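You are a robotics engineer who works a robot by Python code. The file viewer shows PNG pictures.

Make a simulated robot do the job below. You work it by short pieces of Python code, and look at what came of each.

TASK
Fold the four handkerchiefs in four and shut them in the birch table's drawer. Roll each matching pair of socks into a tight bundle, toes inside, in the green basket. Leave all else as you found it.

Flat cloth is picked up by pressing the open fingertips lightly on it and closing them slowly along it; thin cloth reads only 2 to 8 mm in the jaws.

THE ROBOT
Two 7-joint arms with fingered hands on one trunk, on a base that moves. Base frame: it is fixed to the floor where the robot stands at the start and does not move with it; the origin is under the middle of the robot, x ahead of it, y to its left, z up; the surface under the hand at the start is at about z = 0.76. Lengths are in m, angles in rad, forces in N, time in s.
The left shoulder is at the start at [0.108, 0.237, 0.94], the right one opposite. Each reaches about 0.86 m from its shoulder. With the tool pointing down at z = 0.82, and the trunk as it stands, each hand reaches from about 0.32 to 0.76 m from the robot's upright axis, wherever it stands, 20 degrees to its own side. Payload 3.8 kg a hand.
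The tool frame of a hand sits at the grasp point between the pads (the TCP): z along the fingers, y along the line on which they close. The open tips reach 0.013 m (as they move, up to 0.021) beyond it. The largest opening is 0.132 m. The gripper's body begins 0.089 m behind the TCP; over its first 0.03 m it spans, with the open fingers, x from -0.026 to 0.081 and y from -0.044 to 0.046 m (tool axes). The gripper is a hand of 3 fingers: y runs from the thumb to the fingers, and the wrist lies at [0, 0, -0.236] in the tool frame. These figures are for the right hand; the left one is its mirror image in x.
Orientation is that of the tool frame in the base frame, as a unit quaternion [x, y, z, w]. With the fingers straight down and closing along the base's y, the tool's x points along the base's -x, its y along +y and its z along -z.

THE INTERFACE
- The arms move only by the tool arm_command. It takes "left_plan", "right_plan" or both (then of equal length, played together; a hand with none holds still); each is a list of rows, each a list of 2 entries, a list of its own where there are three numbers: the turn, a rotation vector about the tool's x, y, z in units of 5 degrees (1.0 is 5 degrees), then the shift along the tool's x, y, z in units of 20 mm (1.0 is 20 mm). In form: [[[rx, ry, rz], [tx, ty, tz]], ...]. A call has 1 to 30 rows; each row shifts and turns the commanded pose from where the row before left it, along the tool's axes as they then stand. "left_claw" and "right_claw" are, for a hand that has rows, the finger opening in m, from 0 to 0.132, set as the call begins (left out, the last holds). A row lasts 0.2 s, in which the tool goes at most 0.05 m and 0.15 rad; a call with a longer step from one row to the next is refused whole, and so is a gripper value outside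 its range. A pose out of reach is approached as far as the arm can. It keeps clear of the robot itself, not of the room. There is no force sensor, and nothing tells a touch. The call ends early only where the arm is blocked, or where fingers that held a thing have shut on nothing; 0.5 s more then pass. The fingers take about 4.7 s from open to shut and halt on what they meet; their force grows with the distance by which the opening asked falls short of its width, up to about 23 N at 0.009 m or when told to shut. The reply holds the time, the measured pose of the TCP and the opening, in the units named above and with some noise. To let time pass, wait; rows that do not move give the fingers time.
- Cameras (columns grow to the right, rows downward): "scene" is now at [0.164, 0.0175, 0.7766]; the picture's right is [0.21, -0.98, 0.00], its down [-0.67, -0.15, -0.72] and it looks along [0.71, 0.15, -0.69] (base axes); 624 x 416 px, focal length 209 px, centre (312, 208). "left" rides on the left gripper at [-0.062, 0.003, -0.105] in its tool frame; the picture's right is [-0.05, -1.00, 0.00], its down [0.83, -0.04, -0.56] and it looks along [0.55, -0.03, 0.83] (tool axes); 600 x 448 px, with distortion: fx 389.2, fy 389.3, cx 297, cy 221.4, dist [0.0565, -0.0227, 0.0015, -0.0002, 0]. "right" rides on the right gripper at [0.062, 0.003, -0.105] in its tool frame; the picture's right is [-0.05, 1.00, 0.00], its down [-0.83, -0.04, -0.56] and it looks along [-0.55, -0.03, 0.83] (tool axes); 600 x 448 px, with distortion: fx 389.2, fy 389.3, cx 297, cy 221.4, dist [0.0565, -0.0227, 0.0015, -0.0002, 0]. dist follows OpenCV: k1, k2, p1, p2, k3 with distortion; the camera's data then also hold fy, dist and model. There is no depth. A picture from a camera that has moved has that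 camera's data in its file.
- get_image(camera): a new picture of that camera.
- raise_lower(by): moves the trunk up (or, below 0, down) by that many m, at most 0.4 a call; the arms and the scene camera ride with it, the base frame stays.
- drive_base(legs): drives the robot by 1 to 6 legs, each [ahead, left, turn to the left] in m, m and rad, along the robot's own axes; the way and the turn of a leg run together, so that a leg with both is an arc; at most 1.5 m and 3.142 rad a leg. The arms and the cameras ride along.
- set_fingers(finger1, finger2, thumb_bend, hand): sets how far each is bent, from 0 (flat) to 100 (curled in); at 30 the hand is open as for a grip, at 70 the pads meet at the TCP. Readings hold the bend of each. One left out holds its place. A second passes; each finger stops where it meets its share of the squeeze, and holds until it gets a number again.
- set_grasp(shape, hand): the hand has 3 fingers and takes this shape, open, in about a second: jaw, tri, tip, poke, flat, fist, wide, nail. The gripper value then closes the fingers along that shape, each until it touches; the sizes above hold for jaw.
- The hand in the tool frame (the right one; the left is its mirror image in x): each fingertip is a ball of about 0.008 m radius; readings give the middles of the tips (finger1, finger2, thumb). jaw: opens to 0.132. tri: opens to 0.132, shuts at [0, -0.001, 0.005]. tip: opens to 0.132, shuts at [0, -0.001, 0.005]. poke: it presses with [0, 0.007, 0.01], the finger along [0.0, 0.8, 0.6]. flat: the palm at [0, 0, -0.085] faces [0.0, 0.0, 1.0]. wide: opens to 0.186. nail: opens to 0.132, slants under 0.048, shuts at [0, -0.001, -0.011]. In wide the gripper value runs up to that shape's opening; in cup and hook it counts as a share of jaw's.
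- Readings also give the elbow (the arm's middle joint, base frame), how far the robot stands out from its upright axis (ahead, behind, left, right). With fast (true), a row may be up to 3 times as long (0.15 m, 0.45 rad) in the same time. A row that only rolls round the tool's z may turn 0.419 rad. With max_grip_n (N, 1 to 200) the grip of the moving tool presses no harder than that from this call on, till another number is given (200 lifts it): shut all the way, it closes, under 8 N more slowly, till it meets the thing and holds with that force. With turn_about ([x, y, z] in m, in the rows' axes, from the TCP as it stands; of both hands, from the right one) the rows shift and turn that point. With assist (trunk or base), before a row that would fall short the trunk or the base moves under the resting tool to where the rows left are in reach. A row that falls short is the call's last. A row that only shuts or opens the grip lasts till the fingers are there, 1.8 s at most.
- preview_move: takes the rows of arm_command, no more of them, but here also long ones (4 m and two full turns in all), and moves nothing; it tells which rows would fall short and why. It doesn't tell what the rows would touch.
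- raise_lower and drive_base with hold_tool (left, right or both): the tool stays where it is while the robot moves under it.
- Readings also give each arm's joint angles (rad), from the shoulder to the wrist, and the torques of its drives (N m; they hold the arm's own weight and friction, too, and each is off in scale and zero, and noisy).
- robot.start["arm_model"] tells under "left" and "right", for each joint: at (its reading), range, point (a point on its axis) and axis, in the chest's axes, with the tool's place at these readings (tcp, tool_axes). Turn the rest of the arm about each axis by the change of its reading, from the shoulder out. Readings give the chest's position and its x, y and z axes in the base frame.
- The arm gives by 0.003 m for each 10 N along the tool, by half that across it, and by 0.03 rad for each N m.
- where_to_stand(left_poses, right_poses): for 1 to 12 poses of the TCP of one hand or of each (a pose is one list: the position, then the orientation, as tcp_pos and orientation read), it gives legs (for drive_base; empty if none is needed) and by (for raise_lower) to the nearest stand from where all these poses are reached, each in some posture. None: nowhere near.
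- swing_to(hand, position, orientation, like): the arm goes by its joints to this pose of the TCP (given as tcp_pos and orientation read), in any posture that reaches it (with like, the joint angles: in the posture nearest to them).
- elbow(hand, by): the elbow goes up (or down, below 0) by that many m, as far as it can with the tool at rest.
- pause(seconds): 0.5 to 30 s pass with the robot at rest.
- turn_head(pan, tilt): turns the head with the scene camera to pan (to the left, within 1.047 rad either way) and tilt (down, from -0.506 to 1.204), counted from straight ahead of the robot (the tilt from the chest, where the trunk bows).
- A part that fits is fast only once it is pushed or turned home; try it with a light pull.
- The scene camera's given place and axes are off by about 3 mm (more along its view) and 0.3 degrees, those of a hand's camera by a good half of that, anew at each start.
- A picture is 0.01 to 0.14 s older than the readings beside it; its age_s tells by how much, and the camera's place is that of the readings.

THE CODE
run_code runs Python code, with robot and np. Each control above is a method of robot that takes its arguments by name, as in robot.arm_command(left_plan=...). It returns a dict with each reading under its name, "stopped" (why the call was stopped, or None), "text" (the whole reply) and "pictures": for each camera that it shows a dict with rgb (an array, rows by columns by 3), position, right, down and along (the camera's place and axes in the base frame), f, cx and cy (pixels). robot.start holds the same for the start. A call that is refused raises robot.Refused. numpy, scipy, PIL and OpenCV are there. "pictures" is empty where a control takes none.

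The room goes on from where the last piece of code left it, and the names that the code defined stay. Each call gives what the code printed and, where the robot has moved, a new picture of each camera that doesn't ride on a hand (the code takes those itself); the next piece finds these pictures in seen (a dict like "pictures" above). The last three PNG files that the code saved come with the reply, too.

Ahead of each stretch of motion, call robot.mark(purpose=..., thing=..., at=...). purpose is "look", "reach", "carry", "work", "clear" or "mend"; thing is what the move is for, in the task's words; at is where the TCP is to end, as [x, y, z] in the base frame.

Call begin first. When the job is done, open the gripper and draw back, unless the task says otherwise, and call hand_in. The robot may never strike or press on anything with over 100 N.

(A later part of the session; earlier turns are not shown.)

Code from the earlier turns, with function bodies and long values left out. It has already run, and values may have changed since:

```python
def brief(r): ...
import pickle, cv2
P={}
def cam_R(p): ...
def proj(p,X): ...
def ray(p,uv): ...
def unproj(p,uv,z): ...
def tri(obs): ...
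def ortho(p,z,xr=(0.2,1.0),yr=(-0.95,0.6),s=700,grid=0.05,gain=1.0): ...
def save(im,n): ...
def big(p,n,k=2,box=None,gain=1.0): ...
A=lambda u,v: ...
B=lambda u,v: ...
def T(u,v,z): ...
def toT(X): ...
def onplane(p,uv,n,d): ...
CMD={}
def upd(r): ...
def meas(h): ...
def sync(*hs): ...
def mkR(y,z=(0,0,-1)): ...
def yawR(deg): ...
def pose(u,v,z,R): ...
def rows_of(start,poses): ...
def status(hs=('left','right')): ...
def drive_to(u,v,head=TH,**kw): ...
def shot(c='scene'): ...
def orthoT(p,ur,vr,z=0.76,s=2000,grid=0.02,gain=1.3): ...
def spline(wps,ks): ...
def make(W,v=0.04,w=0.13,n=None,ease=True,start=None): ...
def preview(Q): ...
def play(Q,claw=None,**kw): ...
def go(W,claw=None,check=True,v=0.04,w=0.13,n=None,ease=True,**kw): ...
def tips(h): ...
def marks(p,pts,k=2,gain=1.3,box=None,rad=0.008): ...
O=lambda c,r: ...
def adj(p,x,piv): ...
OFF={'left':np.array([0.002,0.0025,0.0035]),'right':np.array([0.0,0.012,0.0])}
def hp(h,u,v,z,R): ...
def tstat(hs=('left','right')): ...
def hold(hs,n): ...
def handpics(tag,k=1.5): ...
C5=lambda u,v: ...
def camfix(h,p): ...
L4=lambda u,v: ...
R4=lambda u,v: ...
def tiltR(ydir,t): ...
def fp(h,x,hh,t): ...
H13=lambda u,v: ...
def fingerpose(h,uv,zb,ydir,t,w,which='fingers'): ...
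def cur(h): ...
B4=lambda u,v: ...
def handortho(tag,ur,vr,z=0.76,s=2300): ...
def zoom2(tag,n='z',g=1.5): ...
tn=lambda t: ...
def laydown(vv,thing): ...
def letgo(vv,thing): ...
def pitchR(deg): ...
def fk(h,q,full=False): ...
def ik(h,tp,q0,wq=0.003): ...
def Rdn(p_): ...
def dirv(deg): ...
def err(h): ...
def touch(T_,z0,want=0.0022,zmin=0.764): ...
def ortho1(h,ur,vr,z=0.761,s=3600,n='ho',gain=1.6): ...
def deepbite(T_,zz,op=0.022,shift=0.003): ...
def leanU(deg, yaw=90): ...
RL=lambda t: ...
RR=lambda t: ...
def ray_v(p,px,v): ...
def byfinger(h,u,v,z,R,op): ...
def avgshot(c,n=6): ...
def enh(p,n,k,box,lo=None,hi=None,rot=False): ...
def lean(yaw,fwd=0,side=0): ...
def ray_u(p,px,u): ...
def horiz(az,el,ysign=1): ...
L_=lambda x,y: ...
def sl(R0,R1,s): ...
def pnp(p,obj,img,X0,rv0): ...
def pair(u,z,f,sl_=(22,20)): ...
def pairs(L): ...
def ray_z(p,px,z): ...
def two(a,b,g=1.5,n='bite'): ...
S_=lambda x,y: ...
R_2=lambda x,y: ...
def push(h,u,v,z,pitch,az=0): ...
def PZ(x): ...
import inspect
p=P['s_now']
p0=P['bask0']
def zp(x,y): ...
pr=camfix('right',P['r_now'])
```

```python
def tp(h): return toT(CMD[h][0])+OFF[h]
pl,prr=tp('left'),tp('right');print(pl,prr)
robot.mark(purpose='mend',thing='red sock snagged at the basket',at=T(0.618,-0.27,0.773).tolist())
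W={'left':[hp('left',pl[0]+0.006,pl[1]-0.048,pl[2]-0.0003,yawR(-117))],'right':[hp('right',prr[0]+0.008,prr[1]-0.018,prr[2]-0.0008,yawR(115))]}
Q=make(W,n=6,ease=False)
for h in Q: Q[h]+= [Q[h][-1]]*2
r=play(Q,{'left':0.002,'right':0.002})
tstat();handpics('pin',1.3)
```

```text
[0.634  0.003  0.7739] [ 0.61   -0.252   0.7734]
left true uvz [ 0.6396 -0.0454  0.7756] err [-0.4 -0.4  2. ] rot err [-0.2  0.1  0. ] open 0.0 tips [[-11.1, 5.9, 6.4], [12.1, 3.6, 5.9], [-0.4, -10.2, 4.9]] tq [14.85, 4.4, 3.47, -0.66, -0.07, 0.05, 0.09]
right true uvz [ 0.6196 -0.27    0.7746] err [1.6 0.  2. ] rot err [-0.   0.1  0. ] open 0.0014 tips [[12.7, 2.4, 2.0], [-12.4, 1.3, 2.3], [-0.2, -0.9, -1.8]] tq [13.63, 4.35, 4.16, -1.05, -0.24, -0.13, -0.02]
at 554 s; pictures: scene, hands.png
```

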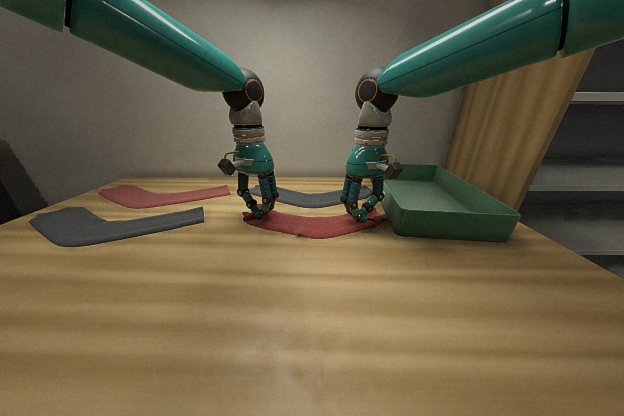

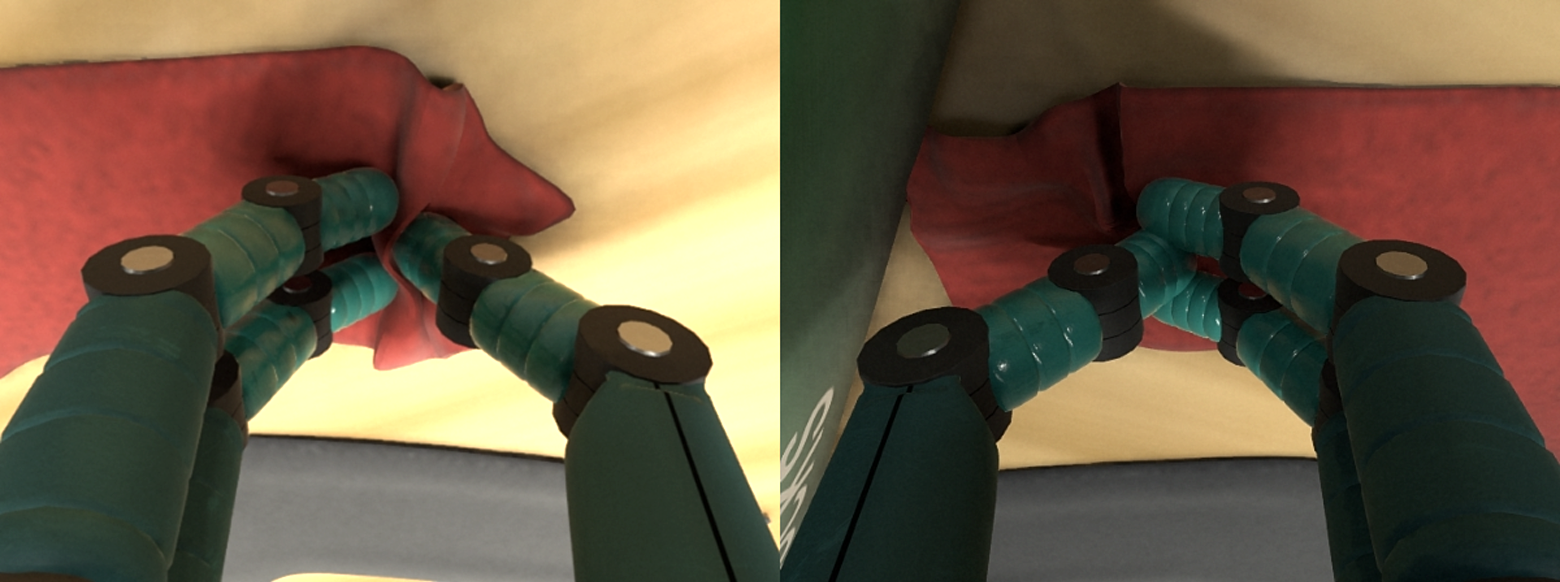

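```python
R=yawR(115)
robot.mark(purpose='mend',thing='red sock snagged at the basket',at=T(0.616,-0.277,0.773).tolist())
u0,v0=0.6145,-0.271
go({'right':[hp('right',u0,v0,0.783,R)]},n=1,check=False)
Q={'right':[hp('right',u0,v0,0.783,R)]*4+[hp('right',u0,v0,0.777,R),hp('right',u0,v0,0.7730,R)]}
play(Q,{'right':0.03});tstat(['right'])
a=shot('right')
Q=make({'right':[hp('right',u0+0.0028,v0-0.006,0.7732,R)]},n=5,ease=False);Q['right']+=[Q['right'][-1]]*2
play(Q,{'right':0.002});tstat(['right'])
b=shot('right');two(a,b,1.5)
```

```text
right true uvz [ 0.6161 -0.2714  0.7753] err [ 1.6 -0.4  2.3] rot err [ 0.2  0.1 -0.1] open 0.0296 tips [[11.7, 23.8, 4.6], [-12.5, 22.0, 4.3], [-0.2, -23.3, 3.9]] tq [14.23, 3.5, 4.52, -0.43, -0.02, 0.14, 0.0]
right true uvz [ 0.6183 -0.2759  0.7761] err [1.  1.1 2.9] rot err [ 0.   0.  -0.2] open 0.0 tips [[12.7, 6.0, 6.3], [-12.3, 5.8, 6.9], [0.1, -11.2, 4.1]] tq [13.19, 4.17, 3.53, -0.86, -0.25, -0.23, 0.0]
at 559 s; pictures: scene, bite.png
```

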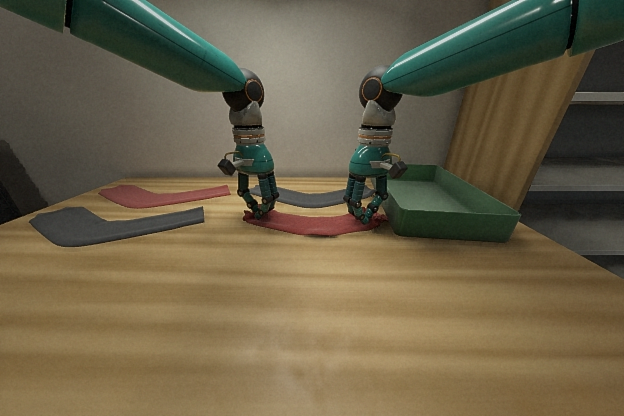

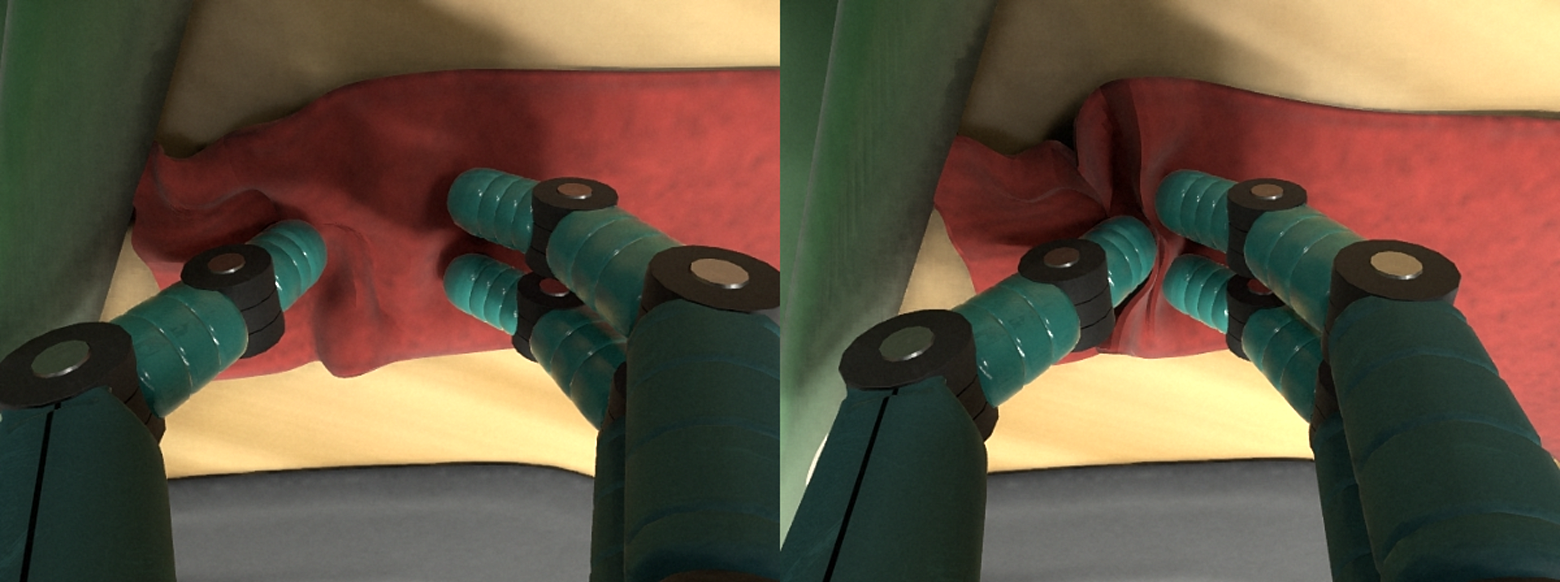

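```python
def yd(a): return [np.cos(np.radians(a)),np.sin(np.radians(a))]
robot.mark(purpose='mend',thing='red sock snagged at the basket',at=T(0.624,-0.32,0.865).tolist())
W={'right':[hp('right',0.620,-0.284,0.805,tiltR(yd(115),7)),hp('right',0.622,-0.303,0.836,tiltR(yd(112),15)),hp('right',0.624,-0.32,0.865,tiltR(yd(110),18))],
   'left':[hp('left',0.64,-0.072,0.785,tiltR(yd(-117),-5)),hp('left',0.64,-0.097,0.80,tiltR(yd(-117),-12)),hp('left',0.64,-0.115,0.82,tiltR(yd(-117),-16))]}
r=go(W,v=0.016);tstat()
p=avgshot('scene',4);enh(p,'z_now',6,(300,130,540,260),lo=5,hi=190);big(shot('right'),'rr',1.6,gain=1.6)
```

```text
left true uvz [ 0.6396 -0.1156  0.8208] err [-0.4 -0.6  0.8] rot err [ 0.  -0.3  0. ] open 0.0 tips [[-12.3, 5.0, 4.9], [11.3, 3.9, 4.7], [-0.5, -7.9, 3.5]] tq [17.83, 4.52, 4.21, -0.5, 0.29, 0.03, 0.04]
right true uvz [ 0.6252 -0.3201  0.8643] err [ 1.2 -0.1 -0.7] rot err [-0.   0.3  0.1] open 0.0 tips [[11.8, 5.1, 5.2], [-11.7, 4.8, 6.2], [0.3, -6.7, 4.6]] tq [16.86, 4.99, 5.75, -1.21, -0.38, -0.21, -0.08]
at 561 s; pictures: scene, z_now.png, rr.png
```

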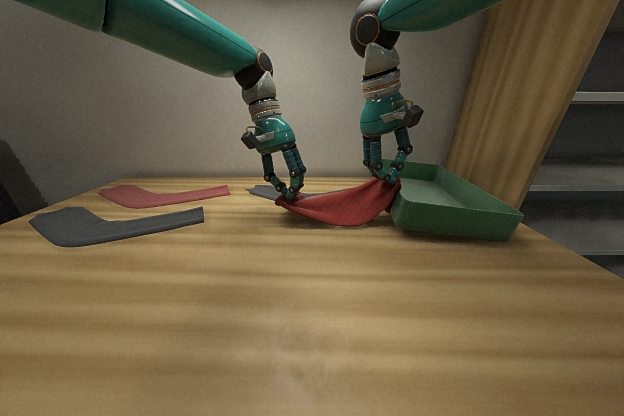

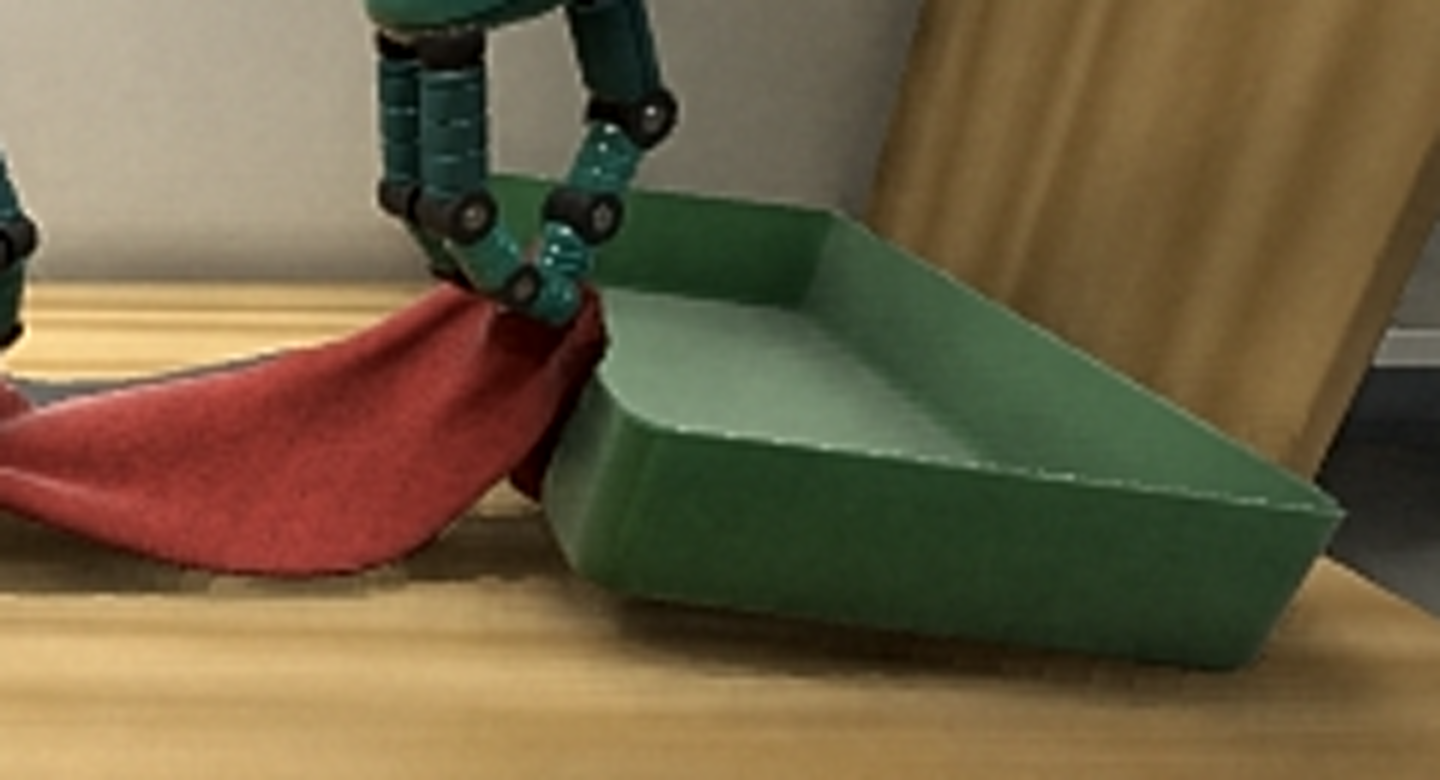

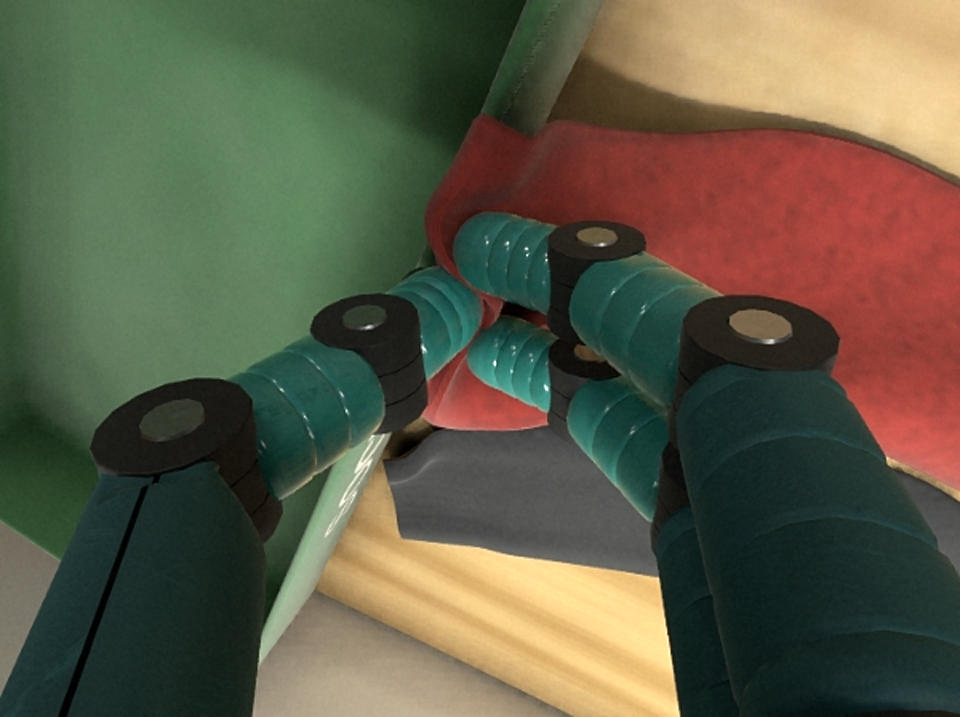

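```python
a=p
upd(robot.pause(seconds=2.0))
b=avgshot('scene',4)
def crop(p,box,k,lo=5,hi=190):
    im=p['rgb'][box[1]:box[3],box[0]:box[2]].astype(np.float32);im=cv2.resize(im,None,fx=k,fy=k,interpolation=cv2.INTER_CUBIC)
    return np.clip((im-lo)/(hi-lo)*255,0,255).astype(np.uint8)
save(np.hstack([crop(a,(360,150,460,250),8),crop(b,(360,150,460,250),8)]),'cmp')
pl=avgshot('left',3);pr=avgshot('right',3)
save(np.hstack([crop(pl,(0,0,600,448),1.4,0,170),crop(pr,(150,0,450,448),1.4,0,120)]),'hh')
```

```text
at 563 s; pictures: scene, cmp.png, hh.png
```

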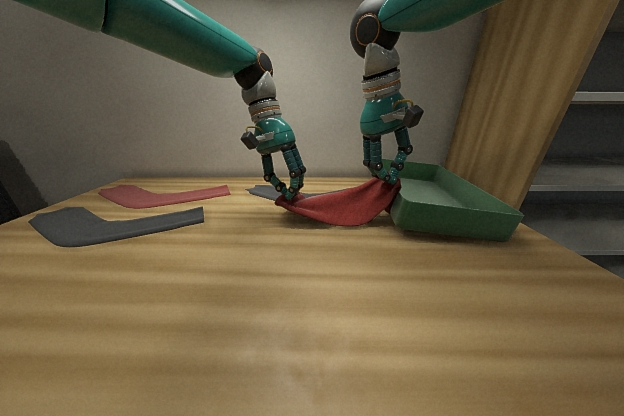

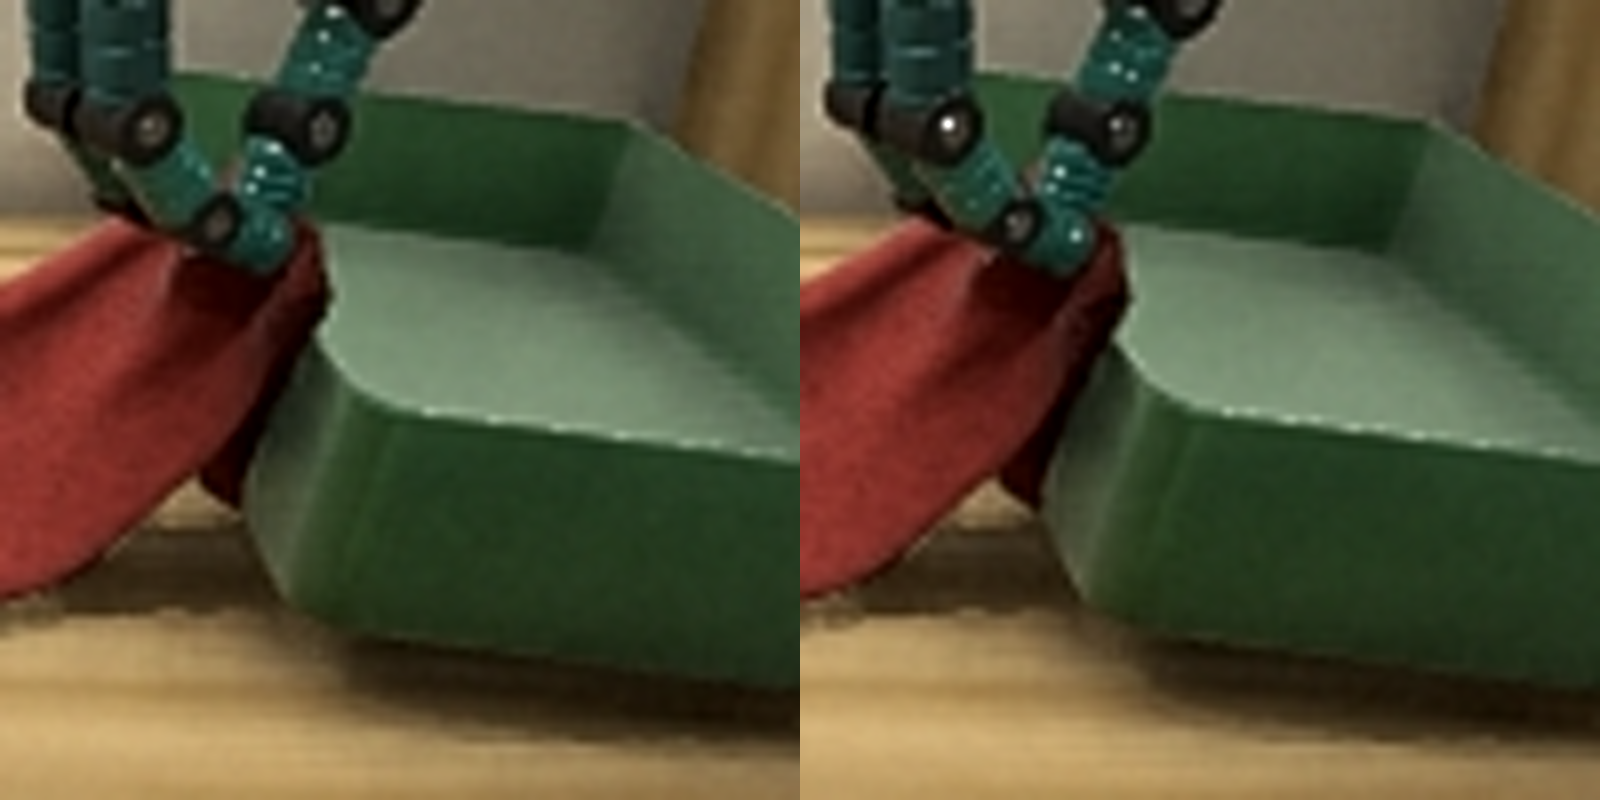

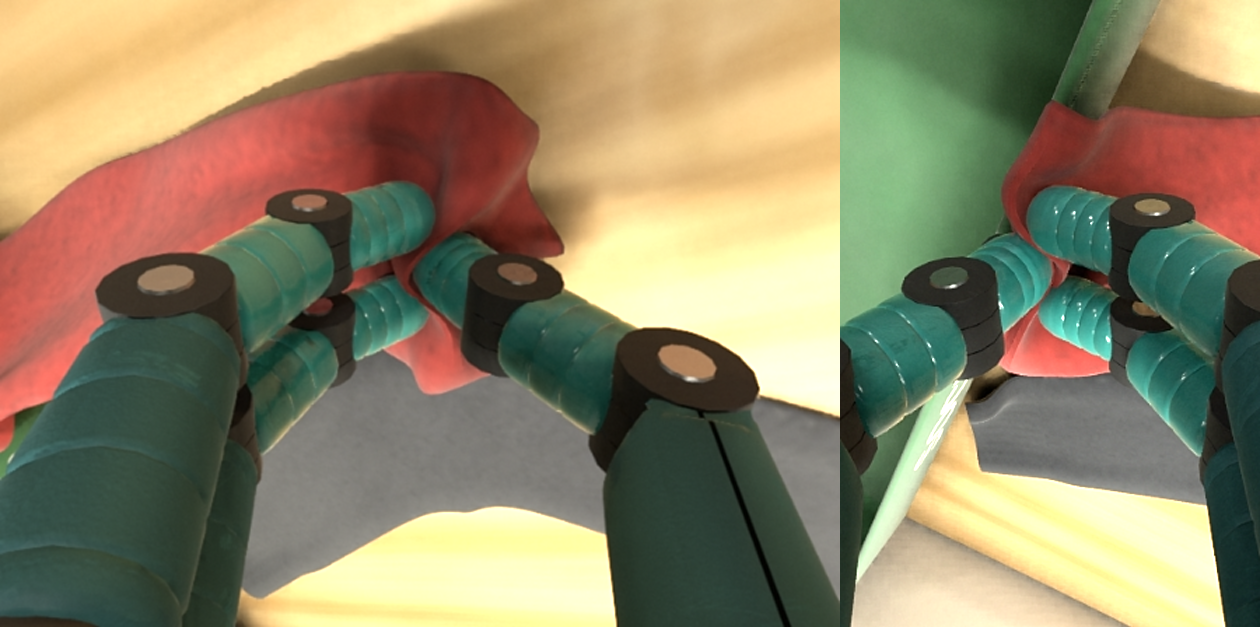

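```python
robot.mark(purpose='mend',thing='green basket',at=T(0.63,-0.333,0.845).tolist())
W={'right':[hp('right',0.624,-0.310,0.838,tiltR(yd(108),14))],'left':[hp('left',0.638,-0.10,0.805,tiltR(yd(-117),-16))]}
go(W,v=0.012)
W={'right':[hp('right',0.624,-0.312,0.841,tiltR(yd(104),11)),hp('right',0.628,-0.331,0.85,yawR(90))],
   'left':[hp('left',0.634,-0.092,0.80,tiltR(yd(-115),-17)),hp('left',0.62,-0.055,0.79,tiltR(yd(-112),-20))]}
go(W,claw={'right':0.04},n=8);tstat()
p=avgshot('scene',4);enh(p,'z_now',6,(270,130,540,260),lo=5,hi=190);P['rim']=avgshot('right',3);big(P['rim'],'rr',1.6,gain=1.6)
```

```text
left true uvz [ 0.6202 -0.055   0.7902] err [0.2 0.  0.2] rot err [-0.  -0.2  0.2] open 0.0 tips [[-12.3, 5.0, 4.9], [11.3, 3.9, 4.7], [-0.5, -7.9, 3.5]] tq [17.41, 4.32, 5.09, -0.61, 0.35, -0.1, 0.08]
right true uvz [ 0.6285 -0.3313  0.85  ] err [ 0.5 -0.3  0. ] rot err [-0.   0.   0.2] open 0.0408 tips [[11.7, 28.9, 6.2], [-11.9, 28.0, 5.5], [-0.6, -29.2, 4.3]] tq [15.68, 4.06, 6.25, -0.62, -0.06, -0.02, -0.04]
at 567 s; pictures: scene, z_now.png, rr.png
```

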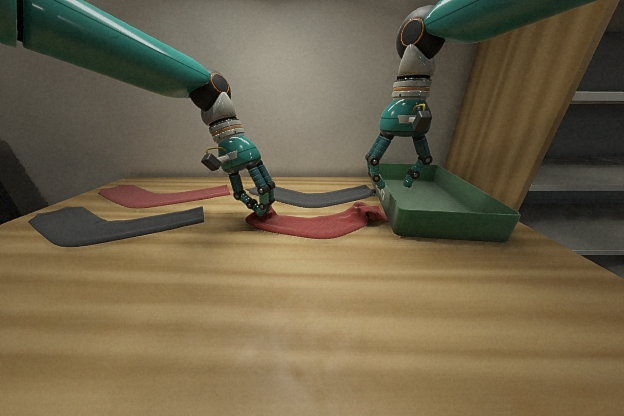

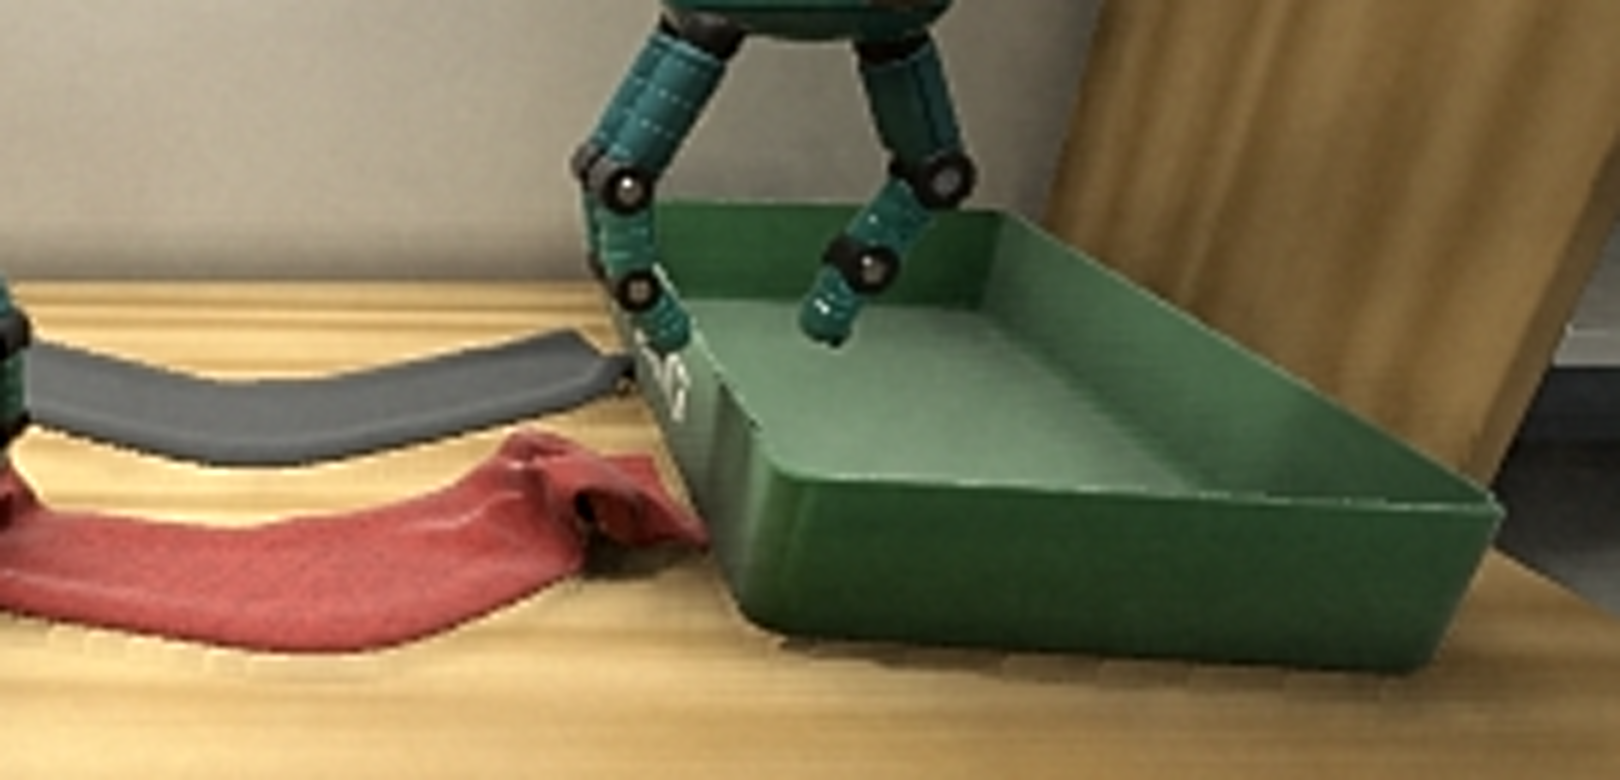

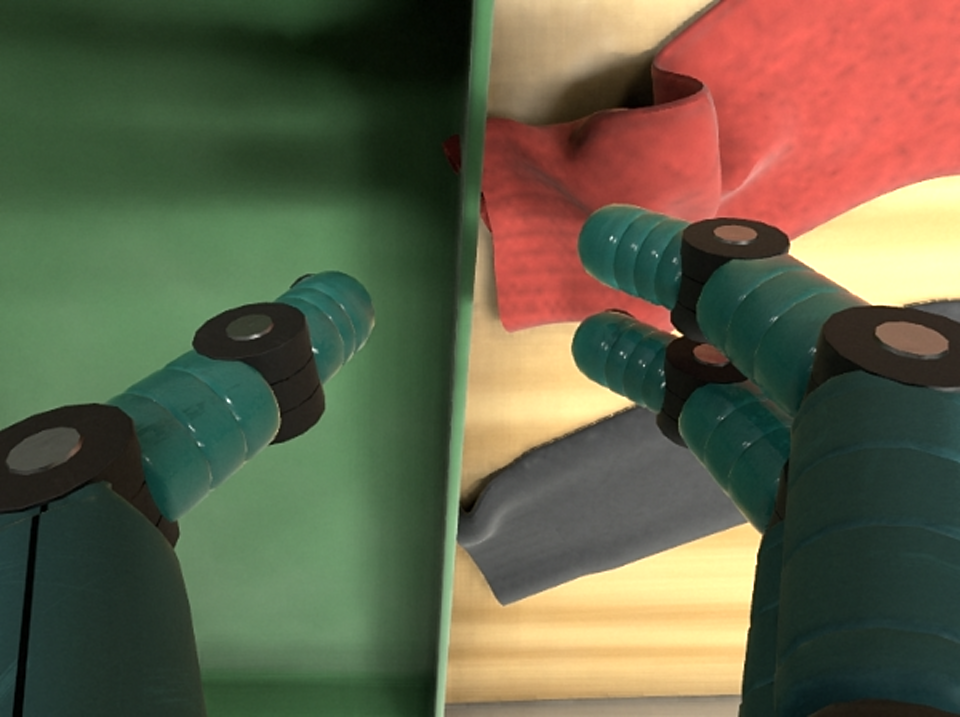

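```python
robot.mark(purpose='mend',thing='green basket',at=T(0.64,-0.332,0.805).tolist())
W={'right':[hp('right',0.64,-0.332,0.805,yawR(90))],'left':[hp('left',0.615,-0.04,0.787,tiltR(yd(-108),-24))]}
Q=make(W,n=6)
for h in Q: Q[h]+=[Q[h][-1]]*3
play(Q,{'right':0.0});tstat()
a=shot('right')
robot.mark(purpose='mend',thing='red sock snagged at the basket',at=T(0.612,-0.01,0.787).tolist())
W={'right':[hp('right',0.64,-0.352,0.805,yawR(90))],'left':[hp('left',0.612,-0.012,0.787,tiltR(yd(-105),-28))]}
go(W,n=6);tstat()
p=avgshot('scene',4);enh(p,'z_now',6,(250,130,530,260),lo=5,hi=190);two(a,shot('right'),1.6)
```

```text
left true uvz [ 0.6153 -0.0405  0.7872] err [ 0.3 -0.5  0.2] rot err [-0.  -0.2  0.1] open 0.0 tips [[-12.3, 5.0, 4.9], [11.3, 3.9, 4.7], [-0.5, -7.9, 3.5]] tq [16.96, 5.0, 5.18, -0.01, 0.41, 0.0, 0.06]
right true uvz [ 0.6403 -0.3326  0.8044] err [ 0.3 -0.6 -0.6] rot err [0.1 0.1 0.1] open 0.0028 tips [[11.5, 7.2, 4.6], [-12.5, 5.2, 4.1], [-0.3, -10.5, 2.6]] tq [16.53, 5.25, 5.66, -0.86, 0.02, -0.02, -0.07]
left true uvz [ 0.6123 -0.0123  0.788 ] err [ 0.3 -0.3  1. ] rot err [ 0.1 -0.2  0.3] open 0.0 tips [[-12.0, 4.6, 5.4], [11.3, 3.9, 4.7], [-0.5, -7.9, 3.5]] tq [15.38, 5.3, 5.27, -0.32, 0.43, -0.12, 0.02]
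right true uvz [ 0.6401 -0.3531  0.8044] err [ 0.1 -1.1 -0.6] rot err [0.  0.1 0.1] open 0.0022 tips [[11.5, 7.2, 4.6], [-12.5, 5.2, 4.1], [-0.3, -9.3, 3.3]] tq [16.35, 5.85, 5.86, -1.2, -0.29, -0.04, 0.03]
at 571 s; pictures: scene, z_now.png, bite.png
```

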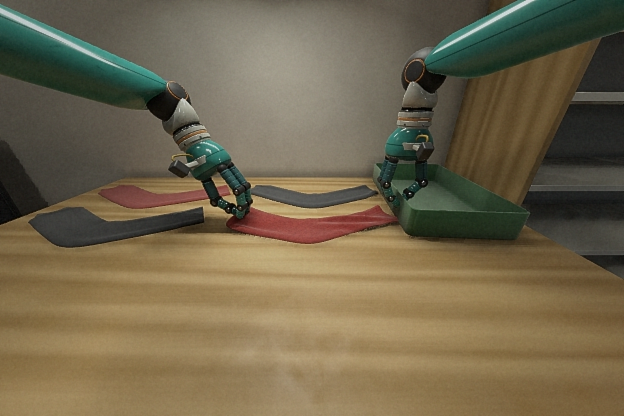

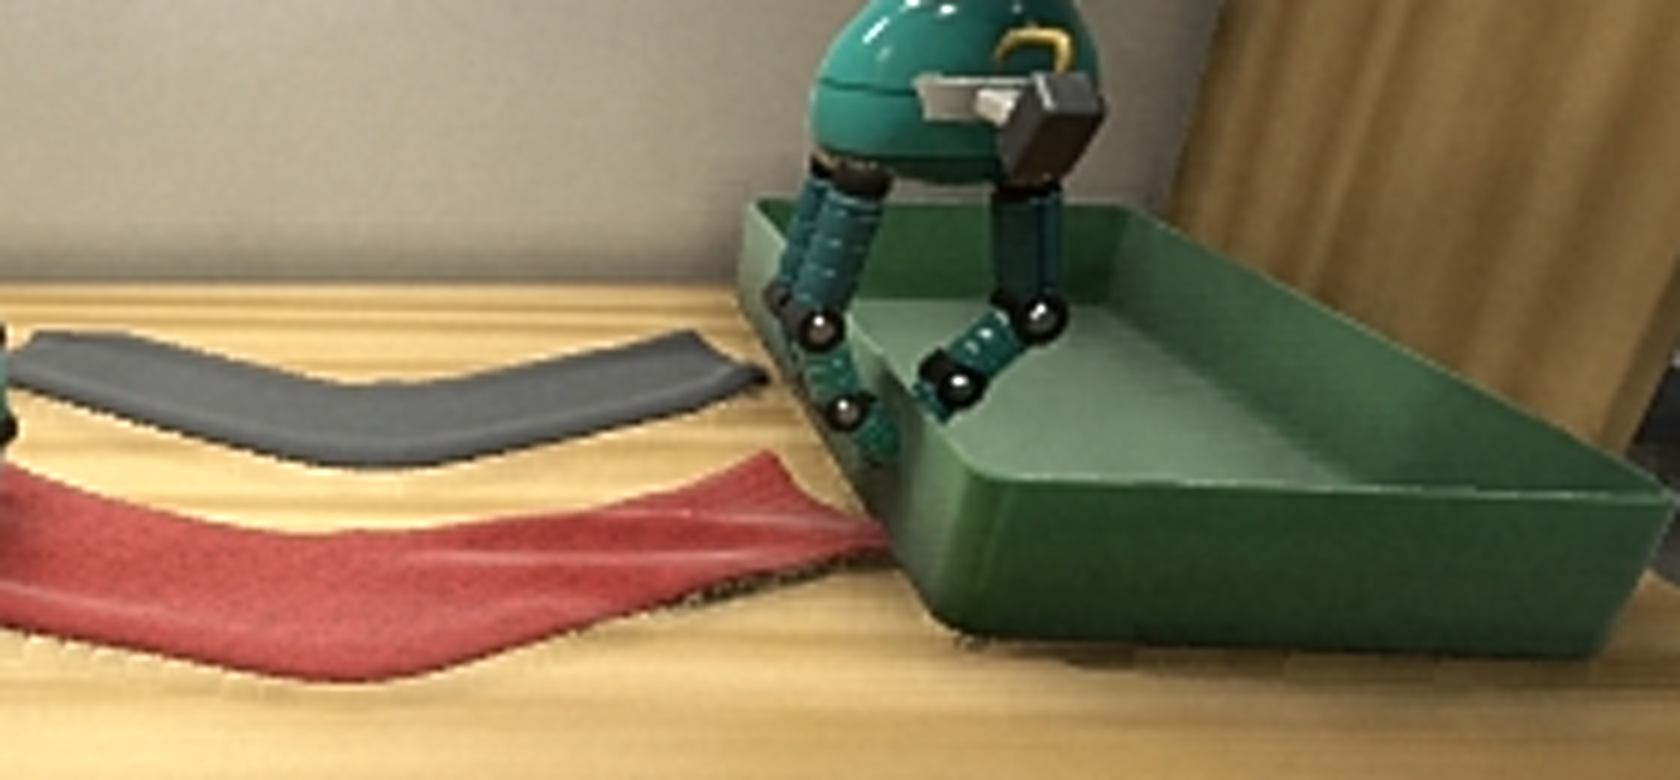

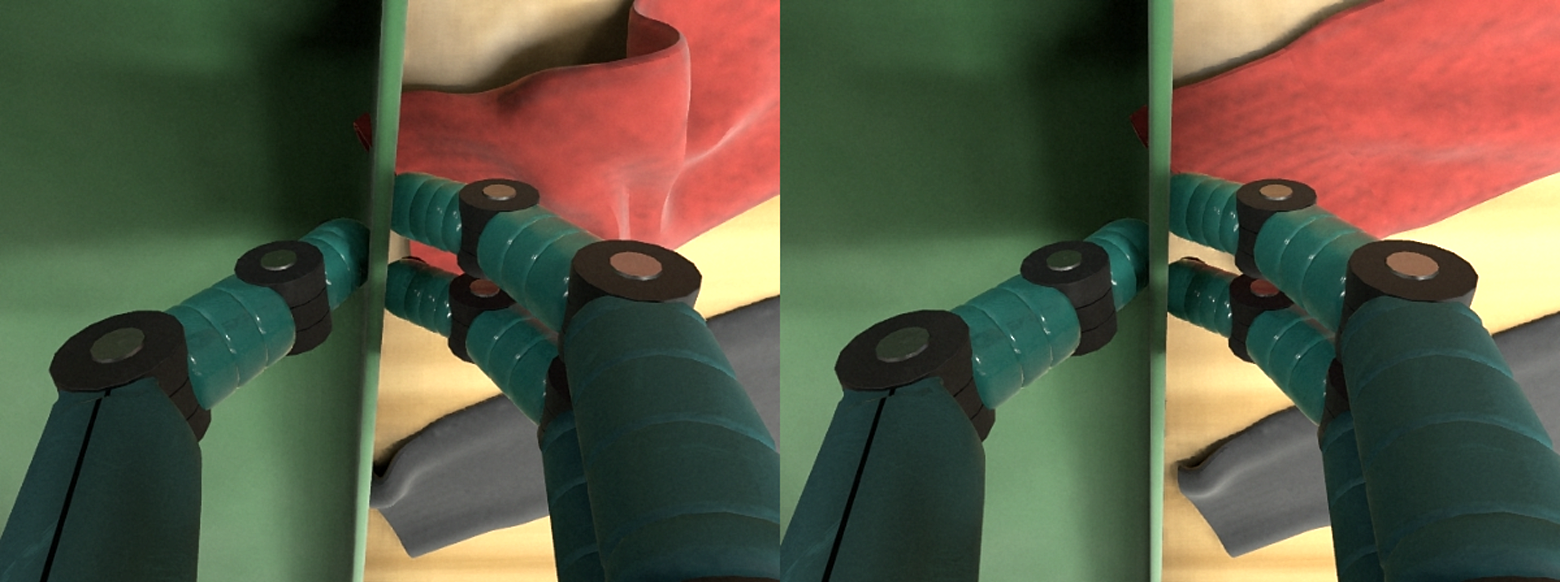

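```python
go({'left':[hp('left',0.610,0.008,0.787,tiltR(yd(-104),-32))]},n=5);tstat()
p=avgshot('scene',4);enh(p,'z_now',6,(220,130,480,260),lo=5,hi=190);two(shot('left'),shot('right'),1.6)
```

```text
left true uvz [0.6104 0.0075 0.788 ] err [ 0.4 -0.5  1. ] rot err [ 0.2 -0.1  0.2] open 0.0 tips [[-12.0, 4.6, 5.4], [11.3, 3.9, 4.7], [-0.5, -7.9, 3.5]] tq [14.88, 6.37, 4.92, -0.24, 0.23, -0.15, 0.07]
right true uvz [ 0.6404 -0.3527  0.8046] err [ 0.4 -0.7 -0.4] rot err [ 0.1 -0.   0.1] open 0.002 tips [[11.5, 7.2, 4.6], [-12.5, 5.2, 4.1], [-0.3, -9.3, 3.3]] tq [15.49, 5.37, 6.02, -0.92, -0.27, -0.25, 0.0]
at 573 s; pictures: scene, z_now.png, bite.png
```

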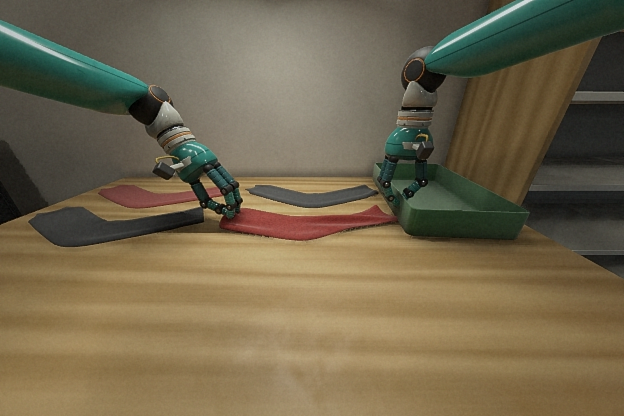

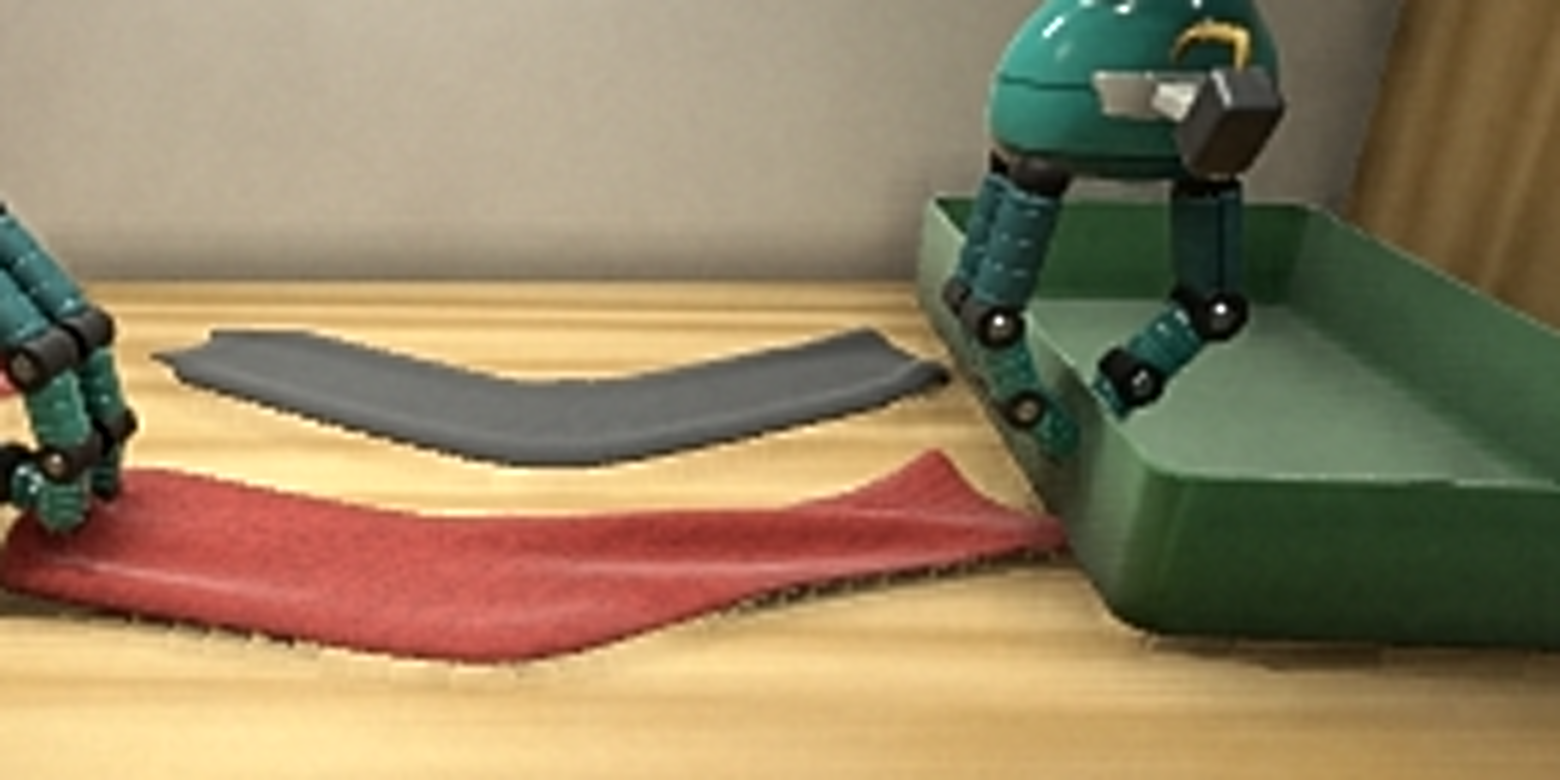

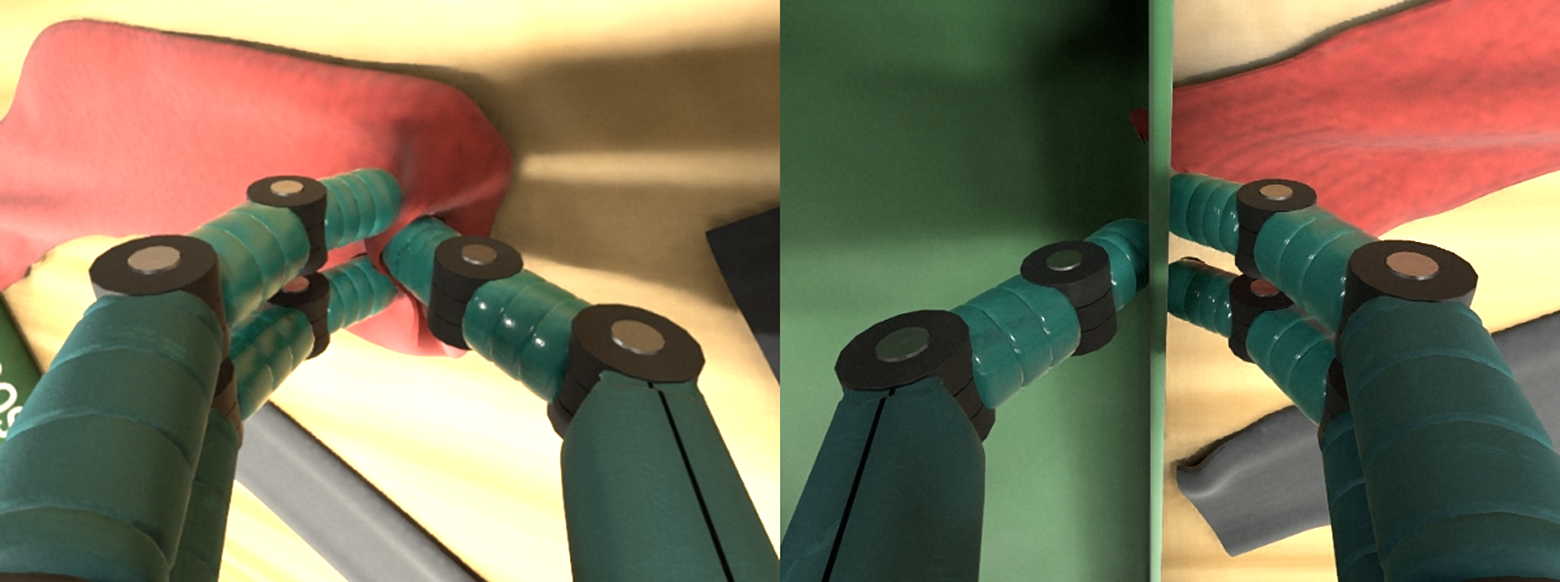

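```python
go({'left':[hp('left',0.606,0.04,0.795,tiltR(yd(-102),-36))]},n=6);tstat()
p=avgshot('scene',4);enh(p,'z_now',6,(190,130,450,260),lo=5,hi=190);two(shot('left'),shot('right'),1.6)
```

```text
left true uvz [0.6059 0.0383 0.795 ] err [-0.1 -1.7 -0. ] rot err [-0.1 -0.3 -0.1] open 0.0 tips [[-12.0, 4.6, 5.4], [11.3, 3.9, 4.7], [-0.2, -6.1, 4.5]] tq [13.83, 8.29, 4.6, -1.07, -0.08, -0.33, 0.02]
right true uvz [ 0.6404 -0.3514  0.8047] err [ 0.4  0.6 -0.3] rot err [-0.1  0.1  0.2] open 0.002 tips [[11.5, 7.2, 4.6], [-11.7, 5.4, 4.2], [-0.3, -9.3, 3.3]] tq [15.79, 6.44, 4.67, -1.56, -0.65, -0.54, -0.05]
at 574 s; pictures: scene, z_now.png, bite.png
```

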